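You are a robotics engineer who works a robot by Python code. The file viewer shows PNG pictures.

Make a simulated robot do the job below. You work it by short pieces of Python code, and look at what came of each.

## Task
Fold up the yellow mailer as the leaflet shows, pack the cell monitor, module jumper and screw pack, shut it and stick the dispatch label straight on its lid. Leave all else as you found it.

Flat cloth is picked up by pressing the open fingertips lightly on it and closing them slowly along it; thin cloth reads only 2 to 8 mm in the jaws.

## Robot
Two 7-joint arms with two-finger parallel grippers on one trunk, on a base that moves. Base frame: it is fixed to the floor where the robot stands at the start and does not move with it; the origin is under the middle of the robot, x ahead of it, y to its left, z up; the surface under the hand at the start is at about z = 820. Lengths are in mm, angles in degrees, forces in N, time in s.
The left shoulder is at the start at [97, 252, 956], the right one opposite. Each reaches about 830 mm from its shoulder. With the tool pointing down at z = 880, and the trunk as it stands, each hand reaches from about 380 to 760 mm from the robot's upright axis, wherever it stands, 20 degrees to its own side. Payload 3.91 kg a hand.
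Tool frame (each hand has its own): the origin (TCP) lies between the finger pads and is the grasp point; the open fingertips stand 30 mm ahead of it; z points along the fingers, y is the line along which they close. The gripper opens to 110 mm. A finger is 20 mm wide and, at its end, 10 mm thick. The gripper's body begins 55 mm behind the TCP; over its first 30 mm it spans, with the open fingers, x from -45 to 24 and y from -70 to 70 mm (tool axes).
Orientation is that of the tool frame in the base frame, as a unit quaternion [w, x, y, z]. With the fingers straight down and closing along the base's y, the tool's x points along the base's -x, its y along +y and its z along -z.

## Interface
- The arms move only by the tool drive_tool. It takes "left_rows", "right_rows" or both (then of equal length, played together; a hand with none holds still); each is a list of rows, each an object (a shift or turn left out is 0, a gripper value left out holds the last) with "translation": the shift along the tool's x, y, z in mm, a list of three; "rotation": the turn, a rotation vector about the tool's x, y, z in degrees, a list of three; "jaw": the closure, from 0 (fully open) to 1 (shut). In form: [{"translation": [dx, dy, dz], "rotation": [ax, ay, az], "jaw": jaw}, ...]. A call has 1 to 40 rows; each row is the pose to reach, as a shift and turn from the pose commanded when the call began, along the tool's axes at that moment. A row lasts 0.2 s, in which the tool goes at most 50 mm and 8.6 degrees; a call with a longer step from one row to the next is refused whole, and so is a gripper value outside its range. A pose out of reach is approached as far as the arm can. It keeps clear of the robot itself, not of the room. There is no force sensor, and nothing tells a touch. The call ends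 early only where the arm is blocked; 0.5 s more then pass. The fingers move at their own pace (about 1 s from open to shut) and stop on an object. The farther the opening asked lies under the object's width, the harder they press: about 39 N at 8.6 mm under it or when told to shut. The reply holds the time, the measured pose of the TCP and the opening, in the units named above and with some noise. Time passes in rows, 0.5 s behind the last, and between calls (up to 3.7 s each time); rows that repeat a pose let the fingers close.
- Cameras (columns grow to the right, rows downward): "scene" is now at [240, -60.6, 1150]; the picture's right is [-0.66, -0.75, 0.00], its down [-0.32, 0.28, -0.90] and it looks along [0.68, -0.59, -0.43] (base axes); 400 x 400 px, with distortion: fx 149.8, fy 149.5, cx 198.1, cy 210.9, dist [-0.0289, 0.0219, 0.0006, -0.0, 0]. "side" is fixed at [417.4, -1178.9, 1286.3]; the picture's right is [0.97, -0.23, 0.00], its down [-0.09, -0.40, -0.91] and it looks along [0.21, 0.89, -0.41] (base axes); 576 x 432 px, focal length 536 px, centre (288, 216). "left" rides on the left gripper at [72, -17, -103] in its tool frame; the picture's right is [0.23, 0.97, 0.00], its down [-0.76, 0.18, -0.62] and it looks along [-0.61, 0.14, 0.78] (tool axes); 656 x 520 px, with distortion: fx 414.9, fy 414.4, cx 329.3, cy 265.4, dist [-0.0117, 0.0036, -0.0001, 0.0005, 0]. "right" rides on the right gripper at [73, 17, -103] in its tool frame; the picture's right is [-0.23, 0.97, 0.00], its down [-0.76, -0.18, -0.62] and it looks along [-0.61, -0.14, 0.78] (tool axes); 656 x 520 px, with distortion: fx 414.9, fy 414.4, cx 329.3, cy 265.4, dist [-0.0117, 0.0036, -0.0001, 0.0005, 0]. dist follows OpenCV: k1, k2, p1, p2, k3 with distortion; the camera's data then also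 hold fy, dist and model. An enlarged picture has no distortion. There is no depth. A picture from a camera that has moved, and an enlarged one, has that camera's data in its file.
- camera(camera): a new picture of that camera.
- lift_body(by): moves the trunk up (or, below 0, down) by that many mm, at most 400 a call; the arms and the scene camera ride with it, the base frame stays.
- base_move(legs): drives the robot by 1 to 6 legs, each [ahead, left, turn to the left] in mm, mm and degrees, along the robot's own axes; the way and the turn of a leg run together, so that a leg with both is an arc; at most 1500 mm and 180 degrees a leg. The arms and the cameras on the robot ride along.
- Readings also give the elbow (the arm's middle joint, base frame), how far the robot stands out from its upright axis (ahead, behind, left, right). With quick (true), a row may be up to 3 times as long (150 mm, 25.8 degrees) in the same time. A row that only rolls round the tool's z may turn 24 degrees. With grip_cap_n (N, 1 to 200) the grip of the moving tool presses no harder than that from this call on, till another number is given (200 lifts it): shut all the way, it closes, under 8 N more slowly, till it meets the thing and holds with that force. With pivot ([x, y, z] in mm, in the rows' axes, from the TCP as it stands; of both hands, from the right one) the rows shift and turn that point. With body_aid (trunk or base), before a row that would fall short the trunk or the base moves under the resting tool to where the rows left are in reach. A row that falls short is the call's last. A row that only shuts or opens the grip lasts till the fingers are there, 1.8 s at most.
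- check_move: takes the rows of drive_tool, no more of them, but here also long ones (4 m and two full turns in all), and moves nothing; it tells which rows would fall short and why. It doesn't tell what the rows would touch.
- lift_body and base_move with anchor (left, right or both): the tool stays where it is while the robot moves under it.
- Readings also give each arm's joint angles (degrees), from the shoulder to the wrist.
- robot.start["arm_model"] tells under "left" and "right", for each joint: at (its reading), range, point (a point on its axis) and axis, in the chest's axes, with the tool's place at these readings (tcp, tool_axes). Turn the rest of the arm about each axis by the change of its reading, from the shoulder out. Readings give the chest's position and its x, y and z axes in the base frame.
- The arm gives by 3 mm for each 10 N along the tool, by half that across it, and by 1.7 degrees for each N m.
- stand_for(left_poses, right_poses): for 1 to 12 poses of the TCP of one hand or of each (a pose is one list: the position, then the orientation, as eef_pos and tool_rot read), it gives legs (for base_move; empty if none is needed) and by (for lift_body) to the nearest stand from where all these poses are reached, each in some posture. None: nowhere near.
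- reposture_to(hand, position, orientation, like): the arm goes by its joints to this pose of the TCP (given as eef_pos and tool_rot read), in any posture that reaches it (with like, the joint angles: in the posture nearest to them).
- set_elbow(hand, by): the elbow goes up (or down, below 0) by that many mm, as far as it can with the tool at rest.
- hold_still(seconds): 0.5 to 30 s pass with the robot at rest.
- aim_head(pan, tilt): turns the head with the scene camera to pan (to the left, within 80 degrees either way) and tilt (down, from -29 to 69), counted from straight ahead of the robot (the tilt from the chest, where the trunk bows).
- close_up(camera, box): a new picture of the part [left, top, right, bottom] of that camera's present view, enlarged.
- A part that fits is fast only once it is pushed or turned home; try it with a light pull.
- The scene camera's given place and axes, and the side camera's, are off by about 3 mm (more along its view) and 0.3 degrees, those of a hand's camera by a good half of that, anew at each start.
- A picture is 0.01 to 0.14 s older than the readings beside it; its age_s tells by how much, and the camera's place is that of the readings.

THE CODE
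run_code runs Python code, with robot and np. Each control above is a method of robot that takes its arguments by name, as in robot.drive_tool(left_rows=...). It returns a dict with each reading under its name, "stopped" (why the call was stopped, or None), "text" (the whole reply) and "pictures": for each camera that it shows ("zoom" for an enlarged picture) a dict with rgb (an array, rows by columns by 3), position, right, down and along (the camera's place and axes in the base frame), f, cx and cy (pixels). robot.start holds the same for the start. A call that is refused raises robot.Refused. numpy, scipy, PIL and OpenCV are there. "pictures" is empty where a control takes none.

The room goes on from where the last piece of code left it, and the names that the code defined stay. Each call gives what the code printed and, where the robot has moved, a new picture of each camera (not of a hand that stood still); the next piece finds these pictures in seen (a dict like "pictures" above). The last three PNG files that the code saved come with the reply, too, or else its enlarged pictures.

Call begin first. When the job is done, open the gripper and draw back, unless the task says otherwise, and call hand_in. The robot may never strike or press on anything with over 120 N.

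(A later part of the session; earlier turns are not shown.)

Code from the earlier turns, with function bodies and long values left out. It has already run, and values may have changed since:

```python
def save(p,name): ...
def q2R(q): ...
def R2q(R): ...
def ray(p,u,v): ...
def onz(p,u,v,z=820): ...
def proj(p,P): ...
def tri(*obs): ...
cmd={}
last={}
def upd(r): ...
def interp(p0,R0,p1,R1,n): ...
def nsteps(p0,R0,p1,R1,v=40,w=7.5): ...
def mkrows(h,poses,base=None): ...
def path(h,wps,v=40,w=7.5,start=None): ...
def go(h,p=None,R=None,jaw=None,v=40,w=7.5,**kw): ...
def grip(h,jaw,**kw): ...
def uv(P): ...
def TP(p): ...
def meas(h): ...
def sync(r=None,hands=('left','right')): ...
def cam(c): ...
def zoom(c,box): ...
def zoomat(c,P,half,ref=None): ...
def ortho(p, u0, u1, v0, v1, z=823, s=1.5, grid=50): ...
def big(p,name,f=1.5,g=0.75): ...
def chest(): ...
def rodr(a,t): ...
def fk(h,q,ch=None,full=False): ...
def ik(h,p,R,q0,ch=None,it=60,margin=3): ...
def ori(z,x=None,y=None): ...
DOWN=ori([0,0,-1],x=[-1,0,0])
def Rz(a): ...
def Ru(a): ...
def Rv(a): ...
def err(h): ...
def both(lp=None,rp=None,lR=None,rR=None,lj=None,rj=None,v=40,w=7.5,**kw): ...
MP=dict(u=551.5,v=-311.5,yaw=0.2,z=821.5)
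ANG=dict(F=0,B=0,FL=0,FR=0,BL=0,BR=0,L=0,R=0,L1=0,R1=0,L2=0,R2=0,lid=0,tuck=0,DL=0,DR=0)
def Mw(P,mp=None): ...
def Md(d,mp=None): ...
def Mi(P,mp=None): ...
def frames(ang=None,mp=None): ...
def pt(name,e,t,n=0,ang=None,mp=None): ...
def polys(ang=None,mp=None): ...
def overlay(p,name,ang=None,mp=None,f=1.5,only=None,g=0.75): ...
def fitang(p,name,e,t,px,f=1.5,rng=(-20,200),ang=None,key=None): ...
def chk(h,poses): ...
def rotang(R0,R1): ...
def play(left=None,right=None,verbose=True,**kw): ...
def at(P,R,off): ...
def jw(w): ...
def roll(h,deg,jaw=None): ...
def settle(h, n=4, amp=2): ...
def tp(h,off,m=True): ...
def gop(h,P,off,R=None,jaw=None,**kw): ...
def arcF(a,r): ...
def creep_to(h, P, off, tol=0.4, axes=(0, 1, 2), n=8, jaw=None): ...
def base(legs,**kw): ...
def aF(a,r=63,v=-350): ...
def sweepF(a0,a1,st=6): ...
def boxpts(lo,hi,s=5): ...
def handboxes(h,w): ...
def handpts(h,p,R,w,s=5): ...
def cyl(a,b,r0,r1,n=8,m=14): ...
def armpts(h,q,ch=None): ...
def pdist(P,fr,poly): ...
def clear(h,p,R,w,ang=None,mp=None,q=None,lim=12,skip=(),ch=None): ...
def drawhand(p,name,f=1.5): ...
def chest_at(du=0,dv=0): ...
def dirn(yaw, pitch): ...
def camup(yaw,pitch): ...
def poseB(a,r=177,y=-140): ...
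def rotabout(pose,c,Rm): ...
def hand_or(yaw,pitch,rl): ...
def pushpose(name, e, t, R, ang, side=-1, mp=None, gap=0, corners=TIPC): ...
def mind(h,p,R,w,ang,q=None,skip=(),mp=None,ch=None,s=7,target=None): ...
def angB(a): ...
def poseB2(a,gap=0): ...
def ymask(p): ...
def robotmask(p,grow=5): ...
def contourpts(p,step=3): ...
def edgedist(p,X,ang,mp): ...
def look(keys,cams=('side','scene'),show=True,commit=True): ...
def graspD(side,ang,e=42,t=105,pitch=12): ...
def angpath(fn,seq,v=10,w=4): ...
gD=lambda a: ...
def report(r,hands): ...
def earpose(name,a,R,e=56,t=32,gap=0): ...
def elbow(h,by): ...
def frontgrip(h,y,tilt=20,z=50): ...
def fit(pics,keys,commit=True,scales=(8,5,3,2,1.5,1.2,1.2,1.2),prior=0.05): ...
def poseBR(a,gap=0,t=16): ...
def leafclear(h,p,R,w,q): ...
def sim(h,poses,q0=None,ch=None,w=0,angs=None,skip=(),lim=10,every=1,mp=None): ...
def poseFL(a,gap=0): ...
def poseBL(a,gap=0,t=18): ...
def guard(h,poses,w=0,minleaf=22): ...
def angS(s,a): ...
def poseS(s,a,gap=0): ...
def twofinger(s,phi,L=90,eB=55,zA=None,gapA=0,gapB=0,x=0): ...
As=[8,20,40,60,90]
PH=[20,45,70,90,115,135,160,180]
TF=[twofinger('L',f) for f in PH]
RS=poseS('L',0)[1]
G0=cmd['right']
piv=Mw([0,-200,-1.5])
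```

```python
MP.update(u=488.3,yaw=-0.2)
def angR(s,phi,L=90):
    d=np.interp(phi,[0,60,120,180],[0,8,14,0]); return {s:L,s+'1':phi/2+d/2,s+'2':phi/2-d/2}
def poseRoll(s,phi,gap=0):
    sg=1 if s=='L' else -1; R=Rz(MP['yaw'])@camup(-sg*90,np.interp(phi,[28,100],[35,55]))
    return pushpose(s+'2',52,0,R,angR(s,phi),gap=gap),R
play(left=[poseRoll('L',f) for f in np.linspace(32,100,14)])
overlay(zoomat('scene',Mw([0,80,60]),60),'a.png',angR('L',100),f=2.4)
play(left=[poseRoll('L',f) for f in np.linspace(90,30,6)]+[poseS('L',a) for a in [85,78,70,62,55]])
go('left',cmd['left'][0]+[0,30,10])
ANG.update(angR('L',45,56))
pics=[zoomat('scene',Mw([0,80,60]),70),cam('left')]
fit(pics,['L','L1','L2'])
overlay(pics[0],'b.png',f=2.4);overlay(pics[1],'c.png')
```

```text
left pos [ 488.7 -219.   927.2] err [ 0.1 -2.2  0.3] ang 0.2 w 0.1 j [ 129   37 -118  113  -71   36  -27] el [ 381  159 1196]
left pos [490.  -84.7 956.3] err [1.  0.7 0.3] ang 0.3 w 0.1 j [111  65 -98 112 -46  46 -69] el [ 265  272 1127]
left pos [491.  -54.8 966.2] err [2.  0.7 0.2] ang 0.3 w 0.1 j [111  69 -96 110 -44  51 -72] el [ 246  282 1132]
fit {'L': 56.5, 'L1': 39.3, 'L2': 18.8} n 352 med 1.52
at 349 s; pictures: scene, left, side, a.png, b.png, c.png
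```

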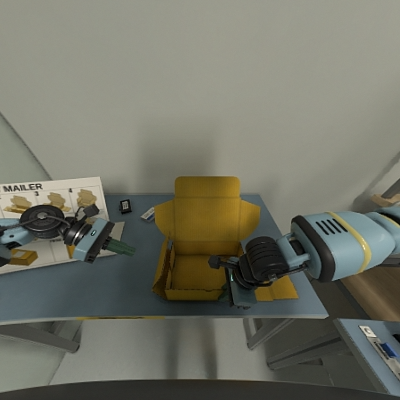

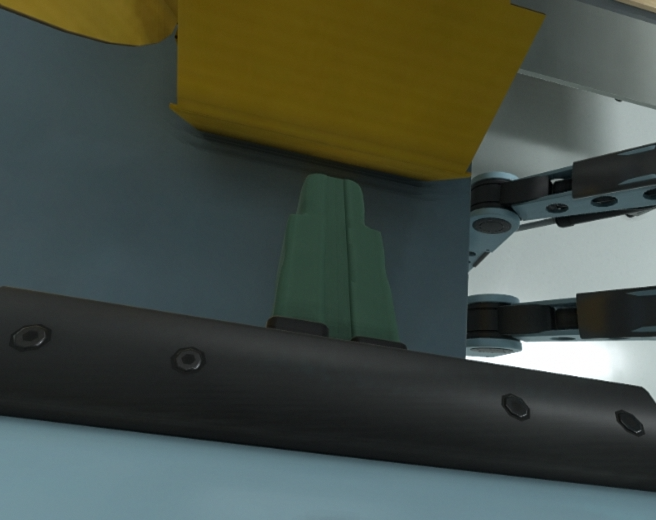

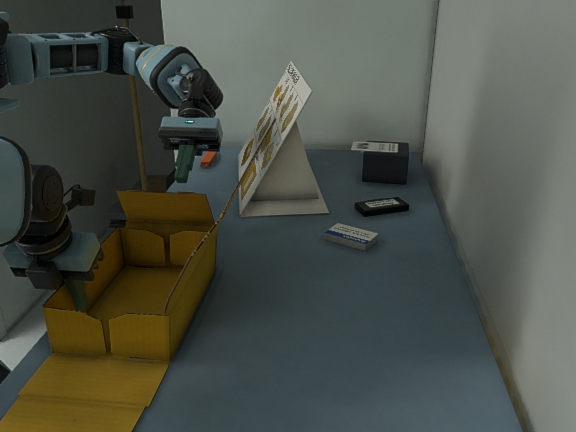

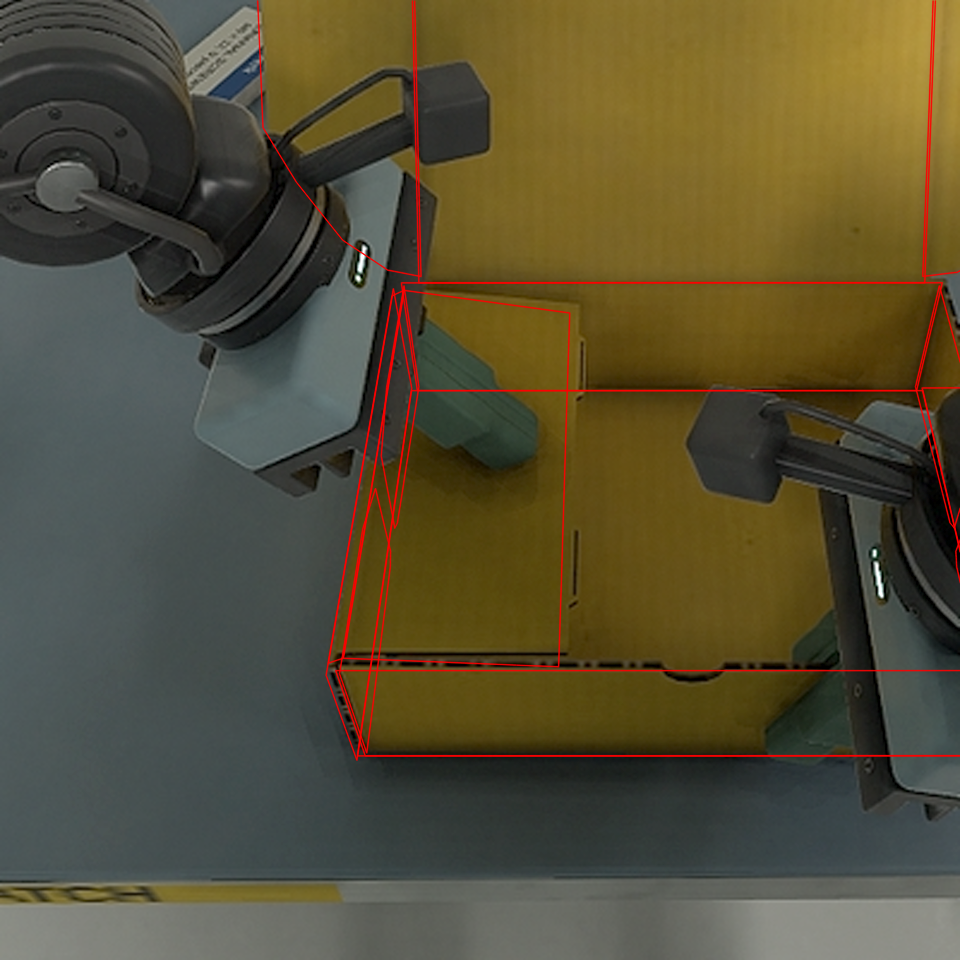

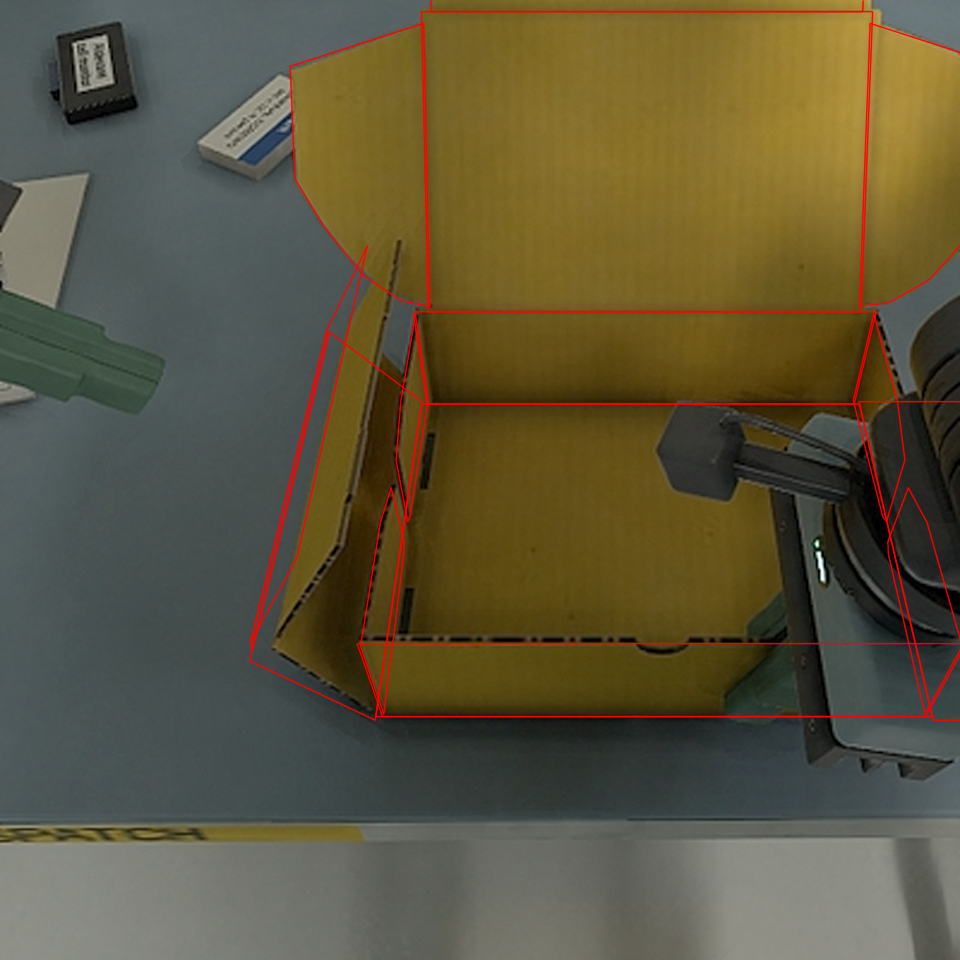

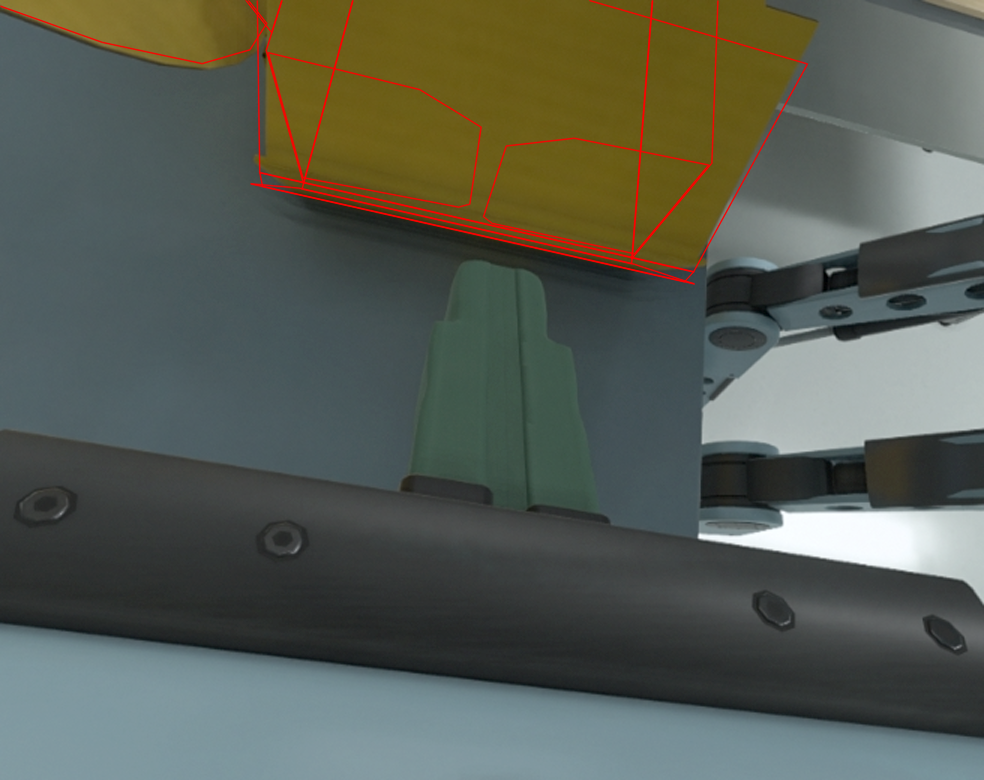

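```python
ANG.update(angR('L',58,64))
def twofinger(s,phi,gapA=1.0,eB=55):
    sg=1 if s=='L' else -1; ang=angR(s,phi)
    zA=np.interp(phi,[20,90,135,160,180],[58,50,36,28,24])
    A=pt(s,zA,0,-1.5-gapA,ang); B=pt(s+'2',eB,0,-1.5,ang)
    if phi>140:
        k=min(1,(phi-140)/15); A=A+k*(B[2]-A[2])*np.array([0,0,1.])
    c=B-A; w=np.linalg.norm(c); c/=w; xt=Md([-1,0,0]); yt=-sg*c; zt=np.cross(xt,yt)
    return (A+B)/2-30*zt,np.stack([xt,yt,zt],1),w,ang
def tfrows(s,phis,w0):
    out=[]; wl=w0
    for f in phis:
        p,R,w,_=twofinger(s,f)
        if abs(w-wl)>=3.2: wl=w
        out.append((p+R[:,1]*(1 if s=='R' else -1)*(wl-w)/2,R,jw(wl)))
    return out,wl
p,R,w,_=twofinger('L',60)
Wp=path('left',[(p+[0,95,10],R,jw(w))])
sim('left',Wp,w=w,every=4)
play(left=guard('left',Wp,w))
settle('left')
go('left',p+[0,30,3],v=12); go('left',p,v=6)
overlay(zoomat('scene',Mw([0,100,60]),60),'a.png',angR('L',60),f=2.4)
rows,wl=tfrows('L',np.arange(64,137,4),w); play(left=rows)
overlay(zoomat('scene',Mw([0,100,60]),60),'b.png',angR('L',136),f=2.4)
overlay(zoomat('side',Mw([0,120,50]),70),'c.png',angR('L',136),f=1.7)
```

```text
0 [489. -57. 964.] e0 [110  69 -96 111 -44  51 -78] el [ 248  279 1128] [] (109, 'body')
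4 [489. -66. 954.] e0 [ 107   67  -93  110  -49   52 -102] el [ 256  275 1121] [] (115, 'j6')
8 [489. -74. 944.] e0 [ 105   66  -90  111  -54   52 -125] el [ 263  270 1114] [] (116, 'j6')
12 [489. -82. 934.] e0 [ 102   65  -88  113  -60   50 -148] el [ 267  267 1107] [] (115, 'body')
leaf clearance (109, 'body')
left pos [490.  -82.6 934.6] err [ 1.3 -0.2  0.2] ang 0.3 w 79.0 j [ 104   65  -90  113  -60   50 -148] el [ 269  266 1109]
left bias [ 0.3  -0.37  0.54] [-0.16 -0.29 -0.26]
left pos [ 488.9 -146.5  927.5] err [0.1 0.9 0.1] ang 0.3 w 79.0 j [ 104   56  -92  114  -67   44 -138] el [ 309  238 1103]
left pos [ 487.8 -176.7  925.2] err [-0.9  0.7  0.8] ang 0.3 w 79.0 j [ 105   51  -93  114  -71   42 -132] el [ 329  221 1100]
left pos [ 488.2 -196.1  890.7] err [-0.5 -0.8  0.9] ang 0.4 w 51.6 j [ 121   28 -108  108  -89   68 -101] el [ 407  108 1165]
at 361 s; pictures: scene, left, side, a.png, b.png, c.png
```

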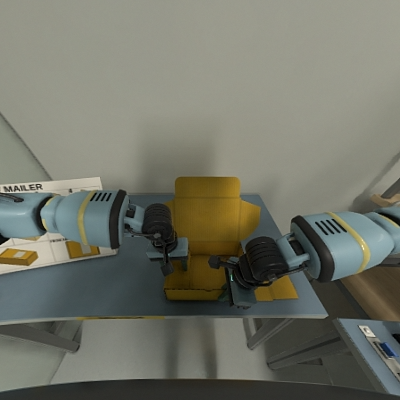

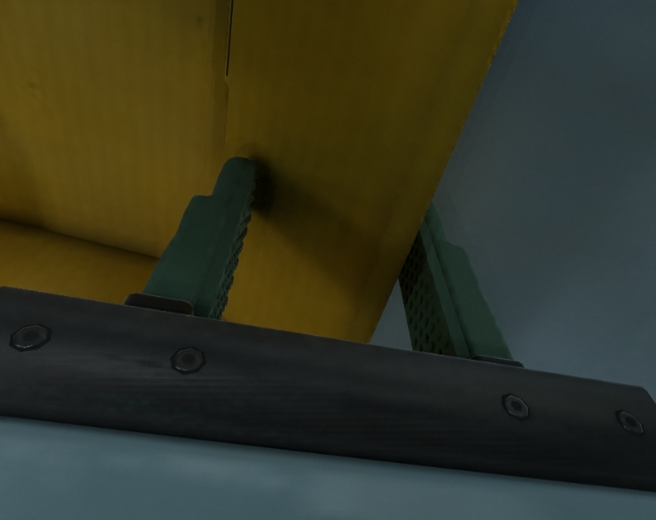

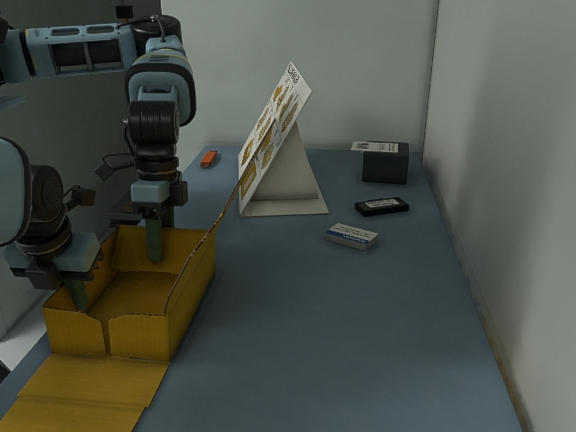

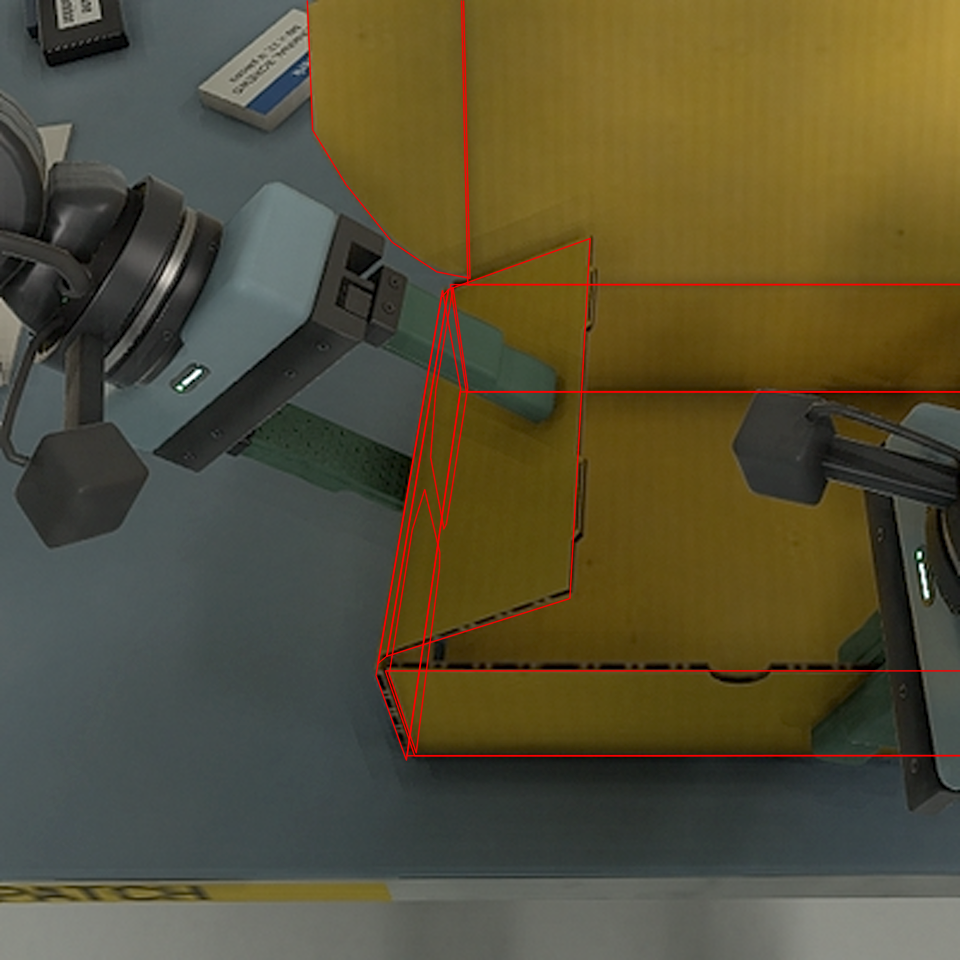

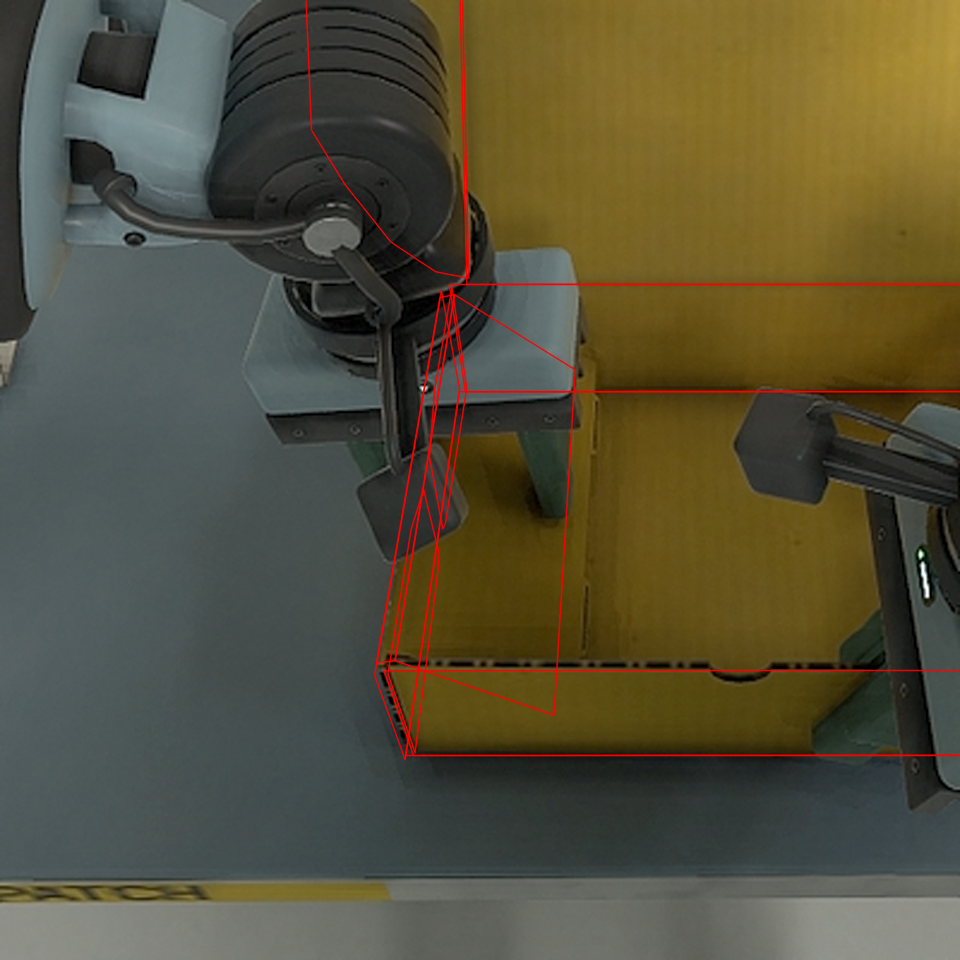

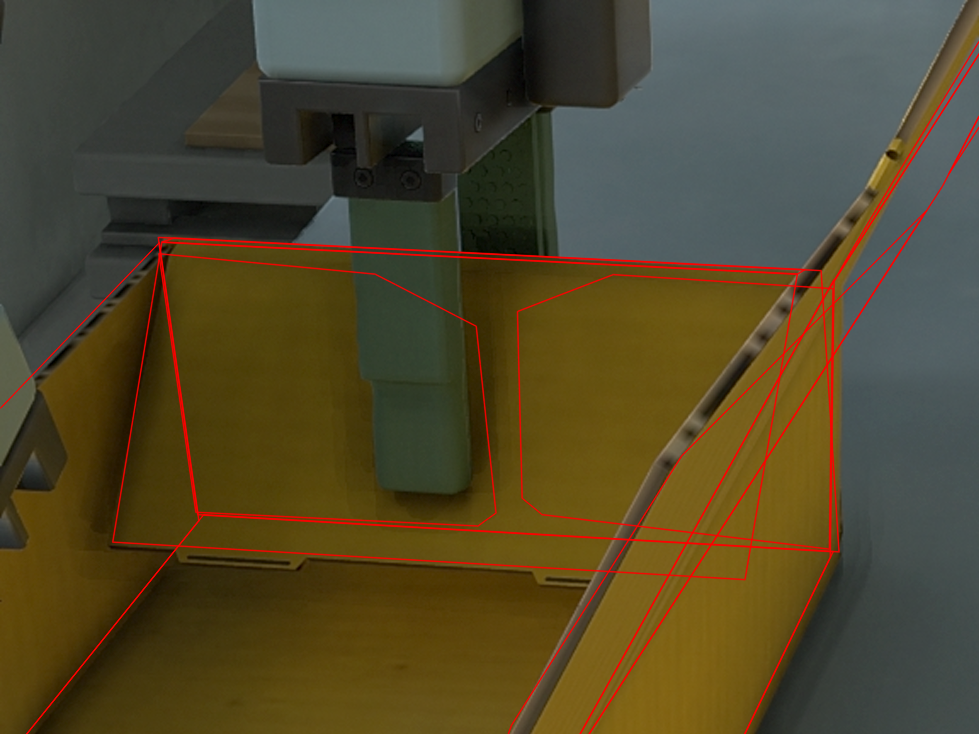

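```python
rows,wl=tfrows('L',np.arange(139,167,3),wl); play(left=rows)
big(zoomat('side',Mw([0,110,25]),55),'a.png',1.7)
big(zoomat('scene',Mw([0,110,30]),40),'b.png',2.4)
```

```text
left pos [ 487.3 -186.4  879.2] err [-1.4  0.   2.5] ang 0.1 w 25.4 j [ 121   25 -110  107  -90   72  -99] el [ 412   96 1166]
at 363 s; pictures: scene, left, side, a.png, b.png
```

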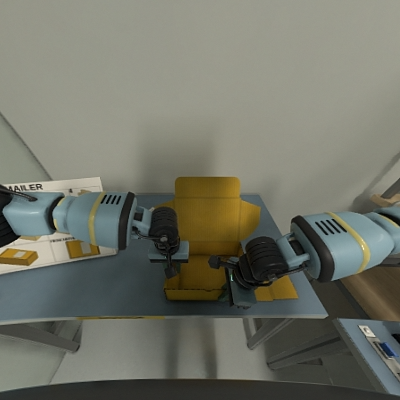

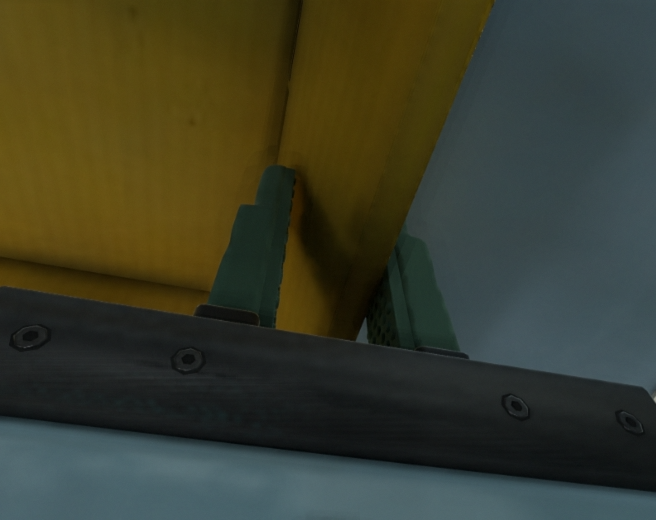

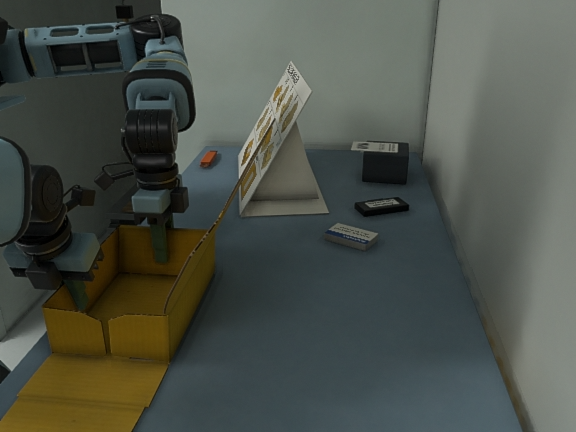

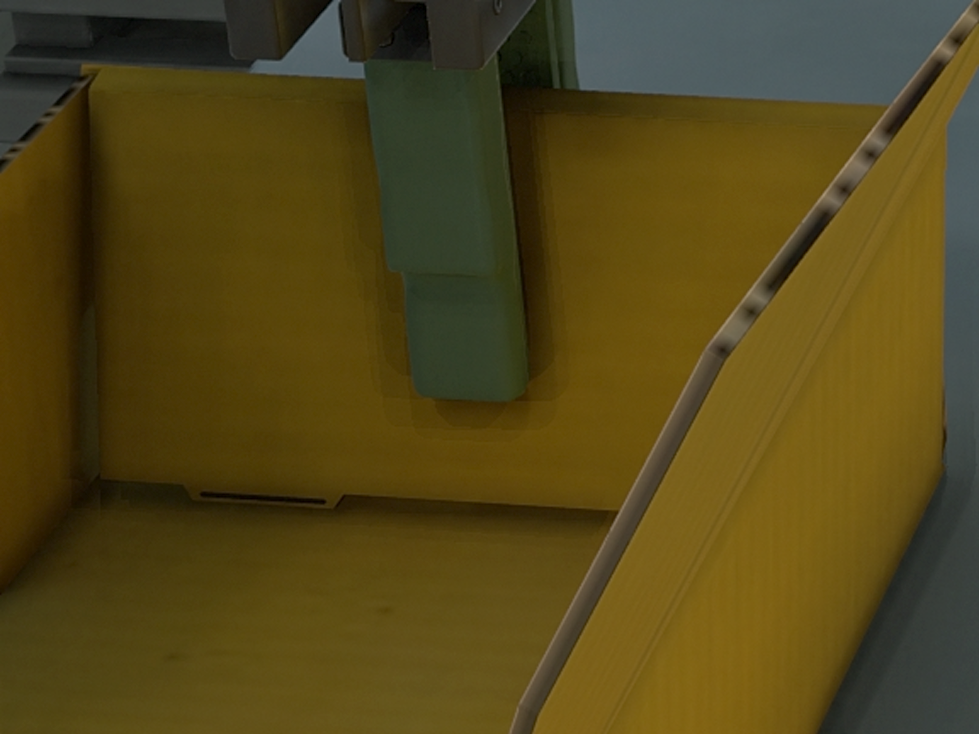

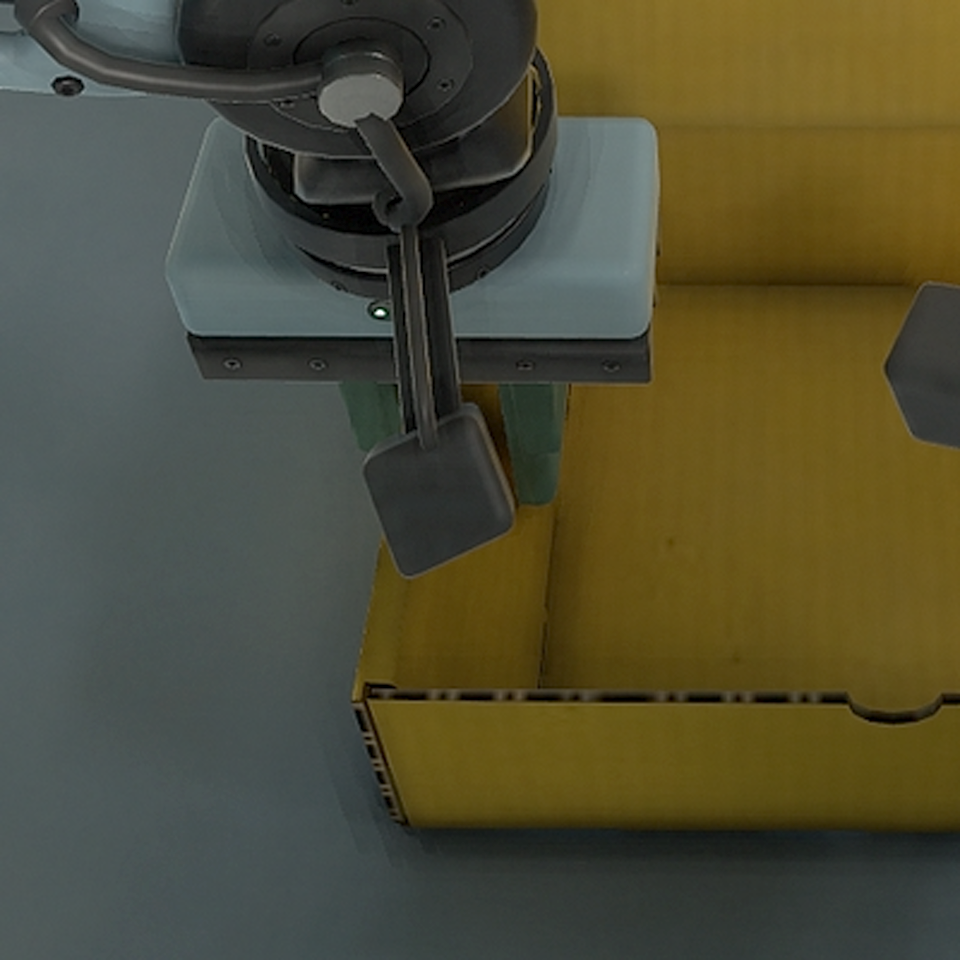

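```python
Rd=Rz(MP['yaw'])@DOWN
rows=[]
for w,z in [(21,24),(17,22),(13,21)]:
    rows+=[(Mw([0,128-w/2,z+30]),Rd,jw(w))]*2
play(left=rows)
print(last['left_gripper_width'])
big(zoomat('side',Mw([0,110,25]),55),'a.png',1.7)
play(left=[(Mw([0,122.5,50]),Rd,jw(4))]*3)
grip('left',1)
big(zoomat('side',Mw([0,110,25]),55),'b.png',1.7)
```

```text
left pos [ 488.5 -183.   878.7] err [-0.2 -3.   6.2] ang 1.6 w 19.7 j [ 123   27 -111  108  -90   70 -100] el [ 411  103 1169]
19.7
left pos [ 488.5 -182.7  878.7] err [-0.2 -3.7  7.2] ang 1.5 w 18.8 j [ 122   27 -111  108  -90   69 -100] el [ 408  106 1170]
left pos [ 488.5 -182.7  878.7] err [-0.2 -3.7  7.2] ang 1.5 w 18.8 j [ 122   27 -111  108  -90   69 -100] el [ 408  106 1170]
at 366 s; pictures: scene, left, side, a.png, b.png
```

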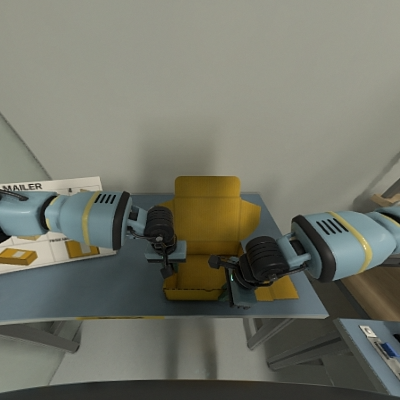

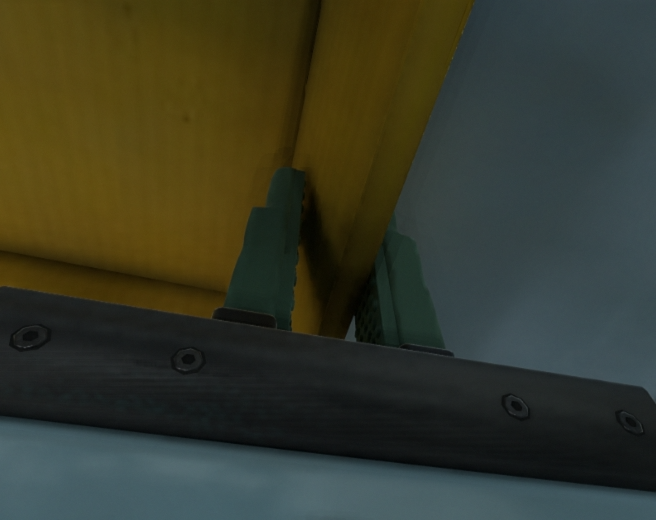

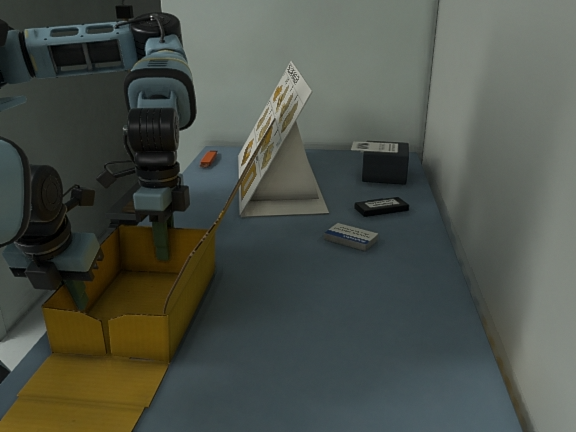

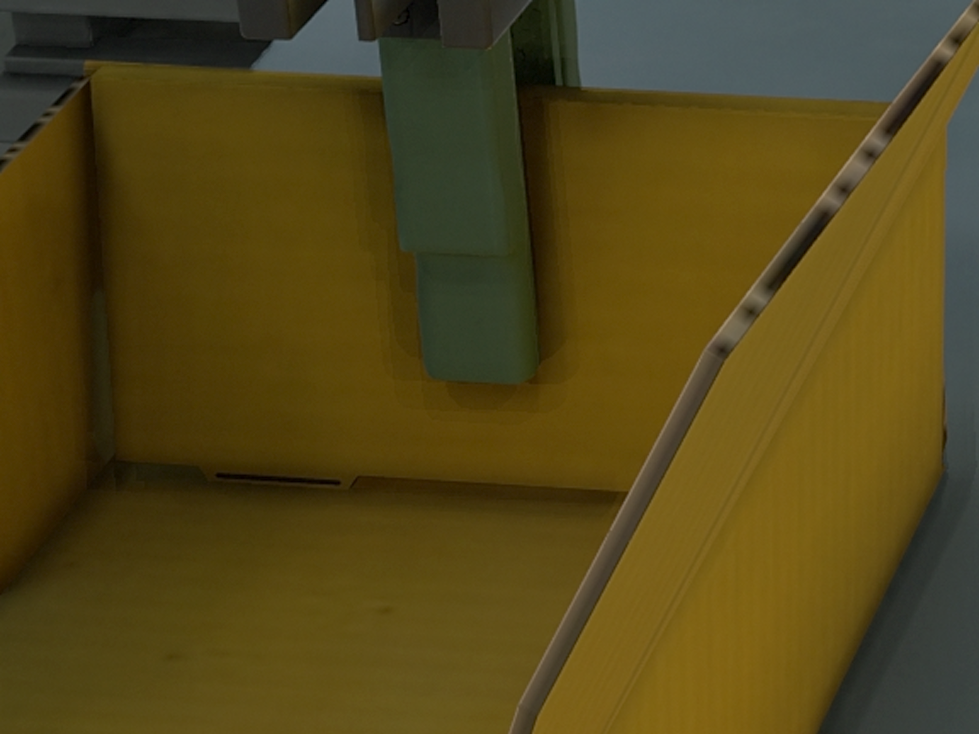

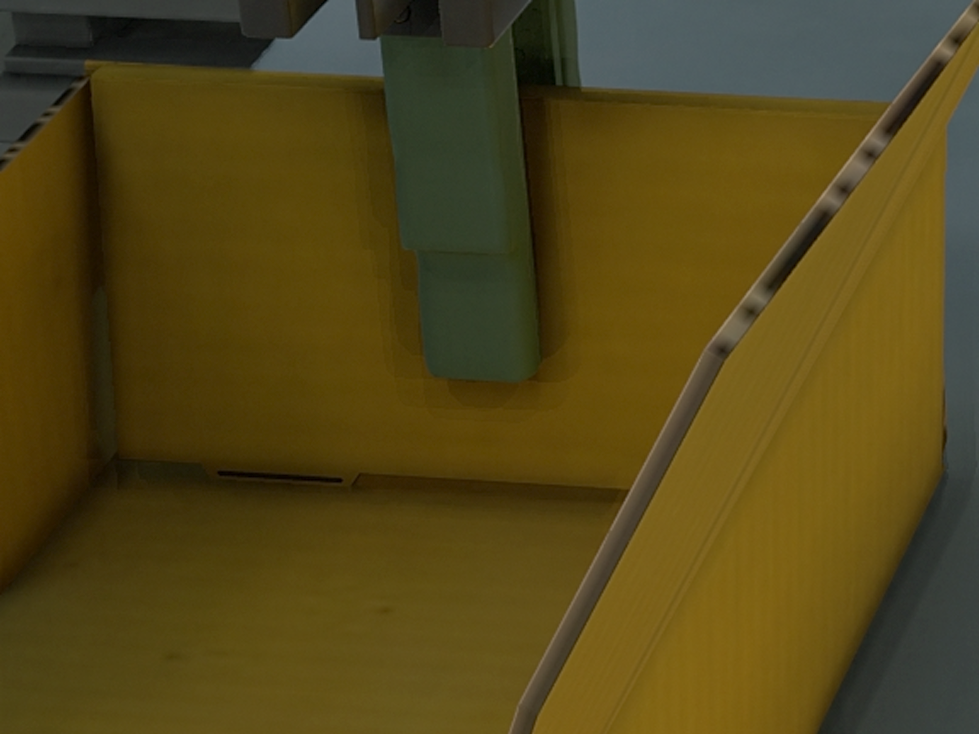

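```python
for dz in [3,3,2,1.5]:
    go('left',cmd['left'][0]+[0,-0.3,dz],jaw=1)
big(zoomat('side',Mw([0,110,25]),55),'b.png',1.7)
```

```text
left pos [ 488.6 -182.6  878.7] err [-0.2 -3.3  4.2] ang 1.5 w 18.8 j [ 123   27 -111  108  -90   69 -100] el [ 413  106 1168]
left pos [ 487.8 -180.   879.6] err [-0.9 -0.4  2.1] ang 1.5 w 16.0 j [ 123   27 -111  108  -90   70 -100] el [ 406  104 1168]
left pos [ 487.3 -180.1  879.8] err [-1.4 -0.2  0.3] ang 1.1 w 15.7 j [ 123   27 -111  108  -90   70 -100] el [ 408  106 1172]
left pos [ 488.  -180.2  881.2] err [-0.7 -0.   0.2] ang 0.8 w 15.2 j [ 123   27 -111  108  -90   70 -100] el [ 407  104 1169]
at 368 s; pictures: scene, left, side, b.png
```

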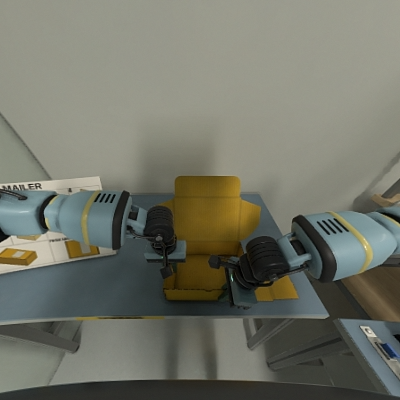

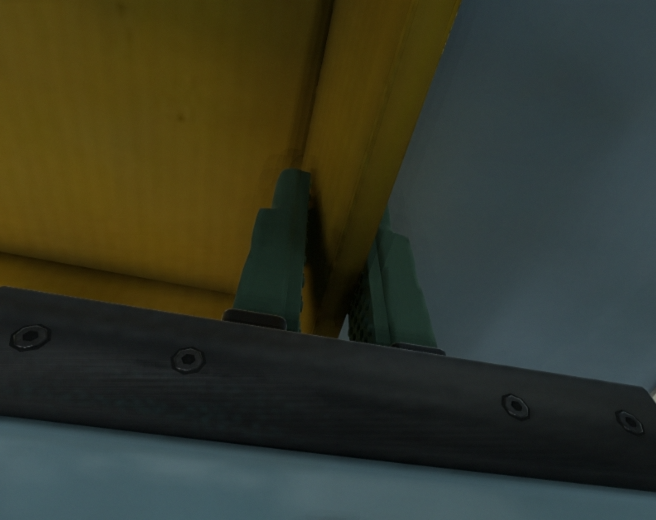

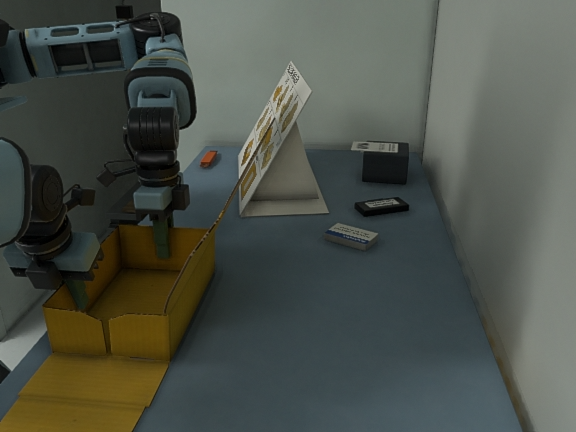

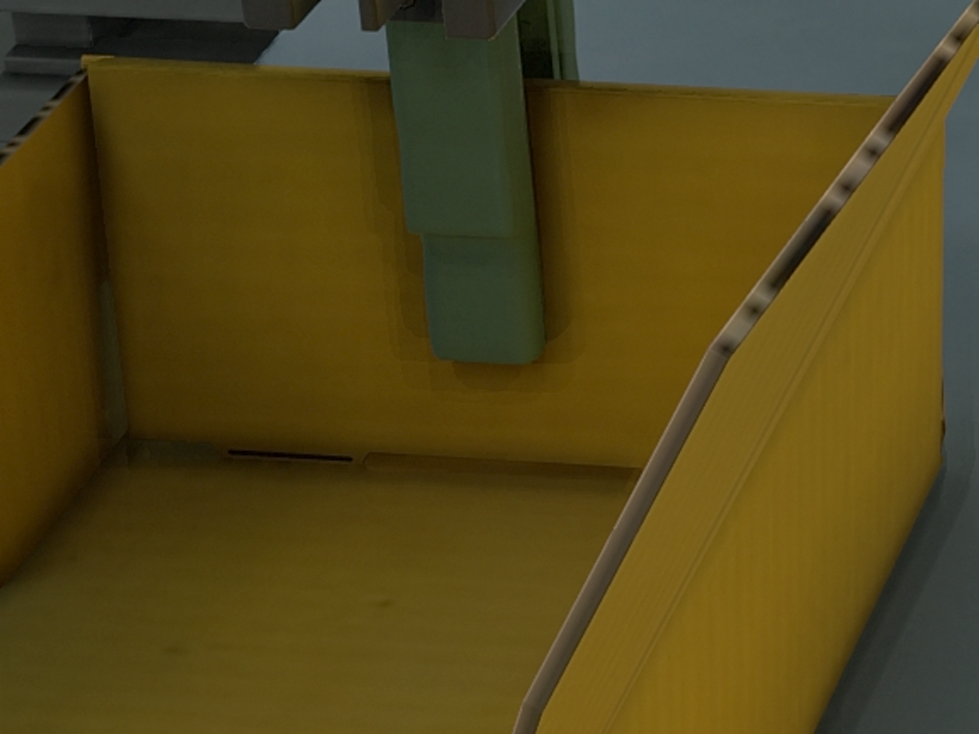

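```python
go('left',cmd['left'][0]+[0,0,-1.5],jaw=1)
grip('left',jw(19))
go('left',Mw([0,120.5,42]),jaw=jw(19),v=6)
for i in range(3):
    grip('left',1,verbose=False); print('closed',last['left_gripper_width'],err('left'))
    if last['left_gripper_width']<11.5: break
    grip('left',jw(last['left_gripper_width']+3.5),verbose=False); print('open',last['left_gripper_width'])
big(zoomat('side',Mw([0,110,25]),55),'b.png',1.7)
```

```text
left pos [ 488.  -180.2  881.2] err [-0.7 -0.   1.7] ang 0.8 w 15.1 j [ 123   27 -111  108  -90   70 -100] el [ 412  105 1169]
left pos [ 487.3 -180.9  879.6] err [-1.4 -0.7  0.1] ang 0.3 w 19.6 j [ 123   26 -111  108  -90   71 -100] el [ 409  100 1168]
left pos [ 487.  -181.5  867.6] err [-1.7 -0.6  4.1] ang 0.5 w 20.5 j [ 122   26 -112  107  -91   70 -100] el [ 410  100 1166]
closed 8.9 [0.73 2.75 4.8 ]
at 371 s; pictures: scene, left, side, b.png
```

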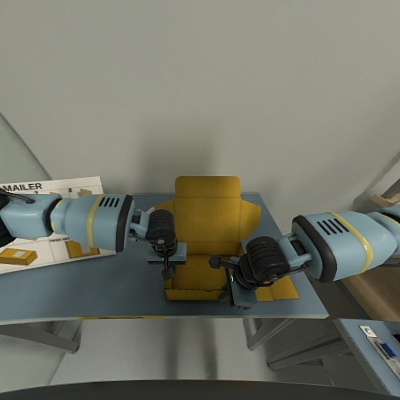

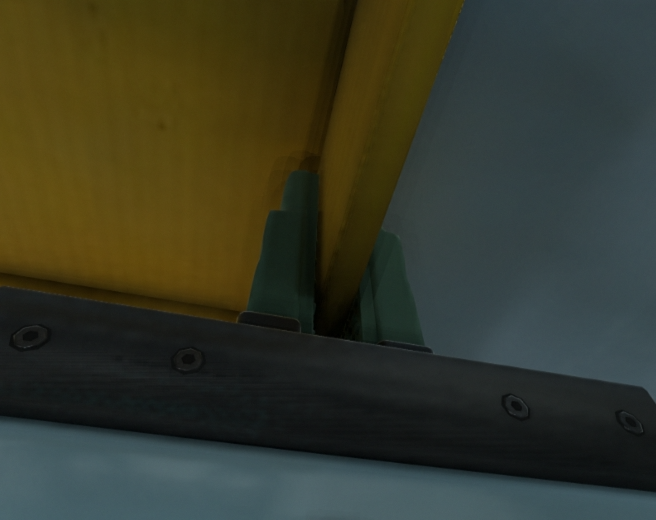

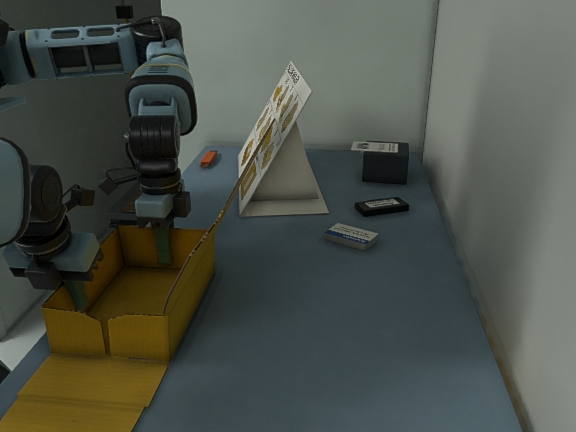

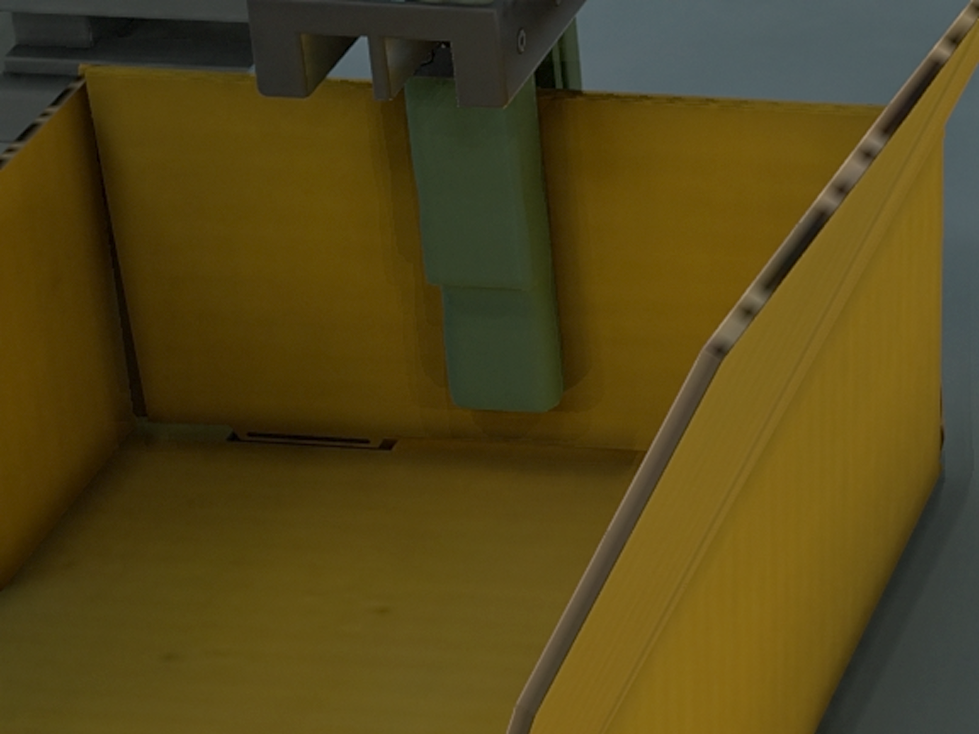

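```python
p=meas('left')[0].copy(); p[2]-=1
go('left',p,jaw=1,grip_cap_n=8)
big(zoomat('side',Mw([-10,118,5]),48),'a.png',1.7)
go('left',p+[0,0,-7],jaw=1,v=2)
big(zoomat('side',Mw([-10,118,5]),48),'b.png',1.7)
```

```text
left pos [ 488.1 -178.7  867.1] err [-1.3 -0.5 -0.2] ang 0.4 w 9.3 j [ 122   26 -112  107  -91   70 -100] el [ 408  102 1165]
left pos [ 488.1 -178.6  866.7] err [-1.4 -0.4  6.4] ang 0.3 w 9.4 j [ 121   26 -112  107  -91   70 -100] el [ 414  102 1165]
at 373 s; pictures: scene, side, a.png, b.png
```

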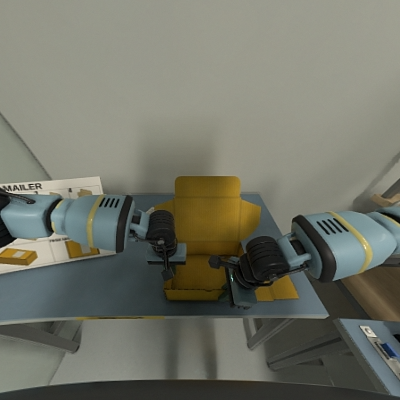

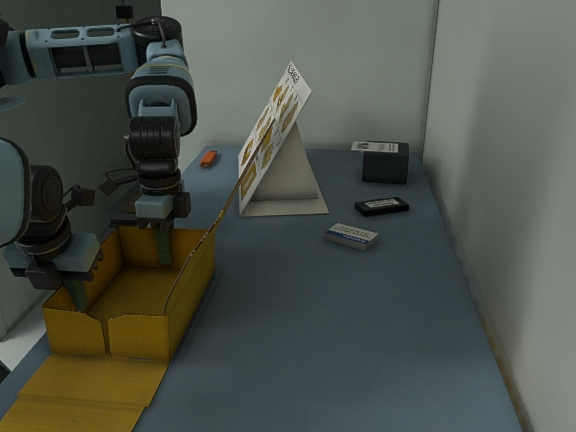

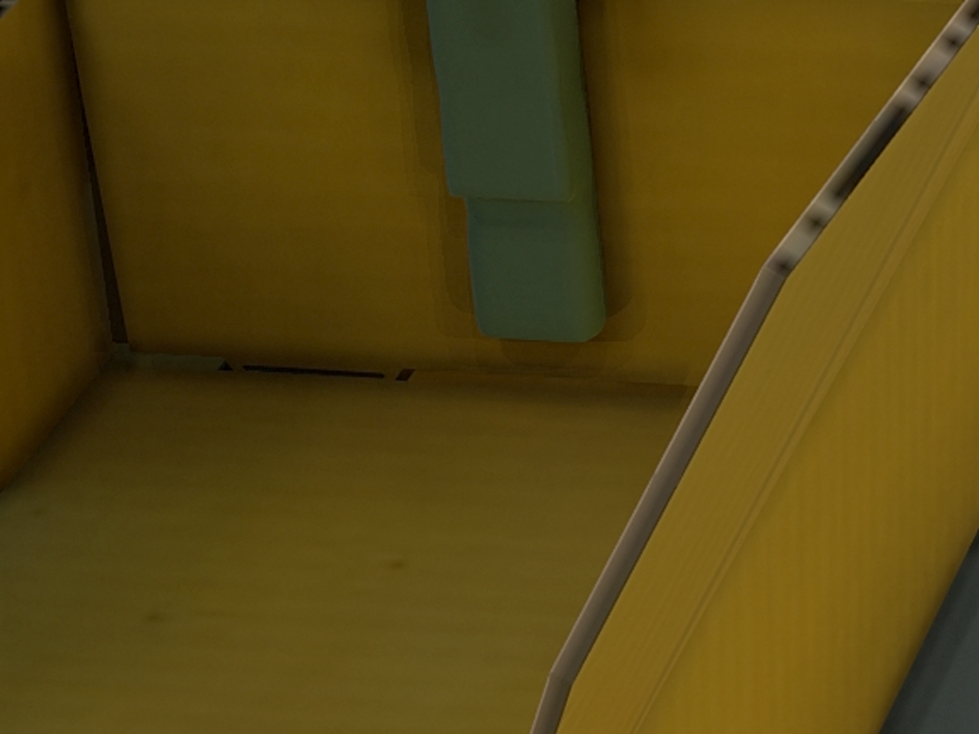

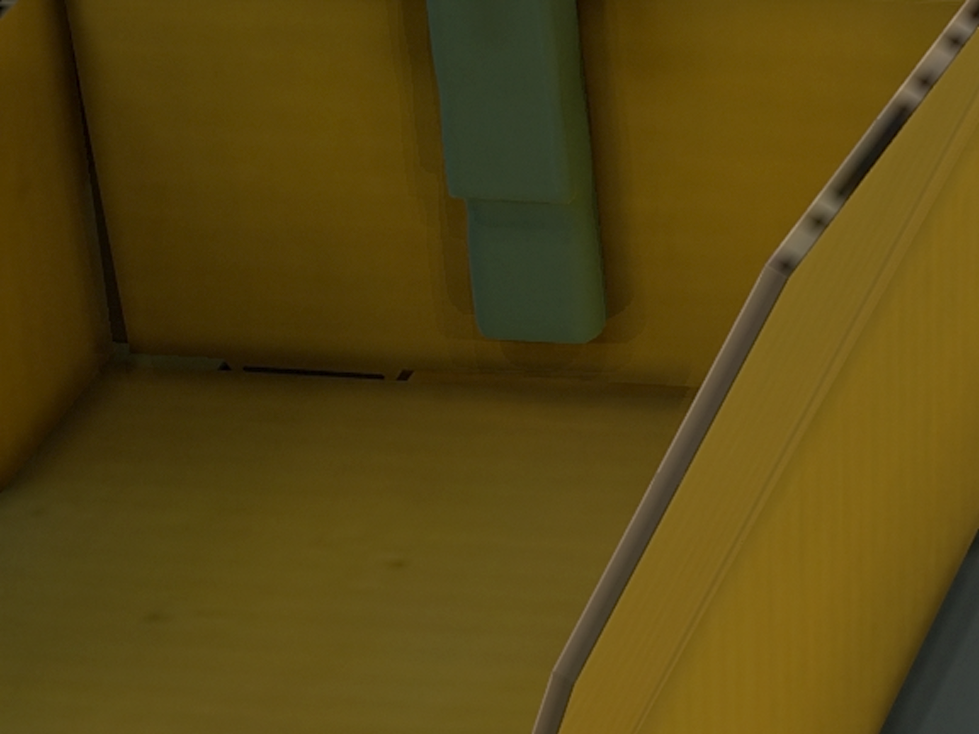

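```python
go('left',cmd['left'][0]+[0,0,6],jaw=1)
grip('left',jw(14),grip_cap_n=200)
big(zoomat('side',Mw([-10,118,5]),48),'a.png',1.7)
grip('left',jw(24))
big(zoomat('side',Mw([-10,118,5]),48),'b.png',1.7)
big(zoomat('scene',Mw([0,110,30]),40),'c.png',2.4)
```

```text
left pos [ 487.6 -178.4  866.7] err [-1.9 -0.1  0.4] ang 0.2 w 9.4 j [ 121   26 -112  107  -91   70 -100] el [ 414  102 1165]
left pos [ 486.8 -179.   867.9] err [-2.6 -0.7  1.6] ang 0.7 w 14.4 j [ 121   26 -112  107  -91   70 -100] el [ 412  102 1162]
left pos [ 486.7 -179.   868.2] err [-2.7 -0.8  1.9] ang 0.3 w 24.2 j [ 121   26 -112  107  -91   70 -100] el [ 412  102 1162]
at 375 s; pictures: scene, left, side, a.png, b.png, c.png
```

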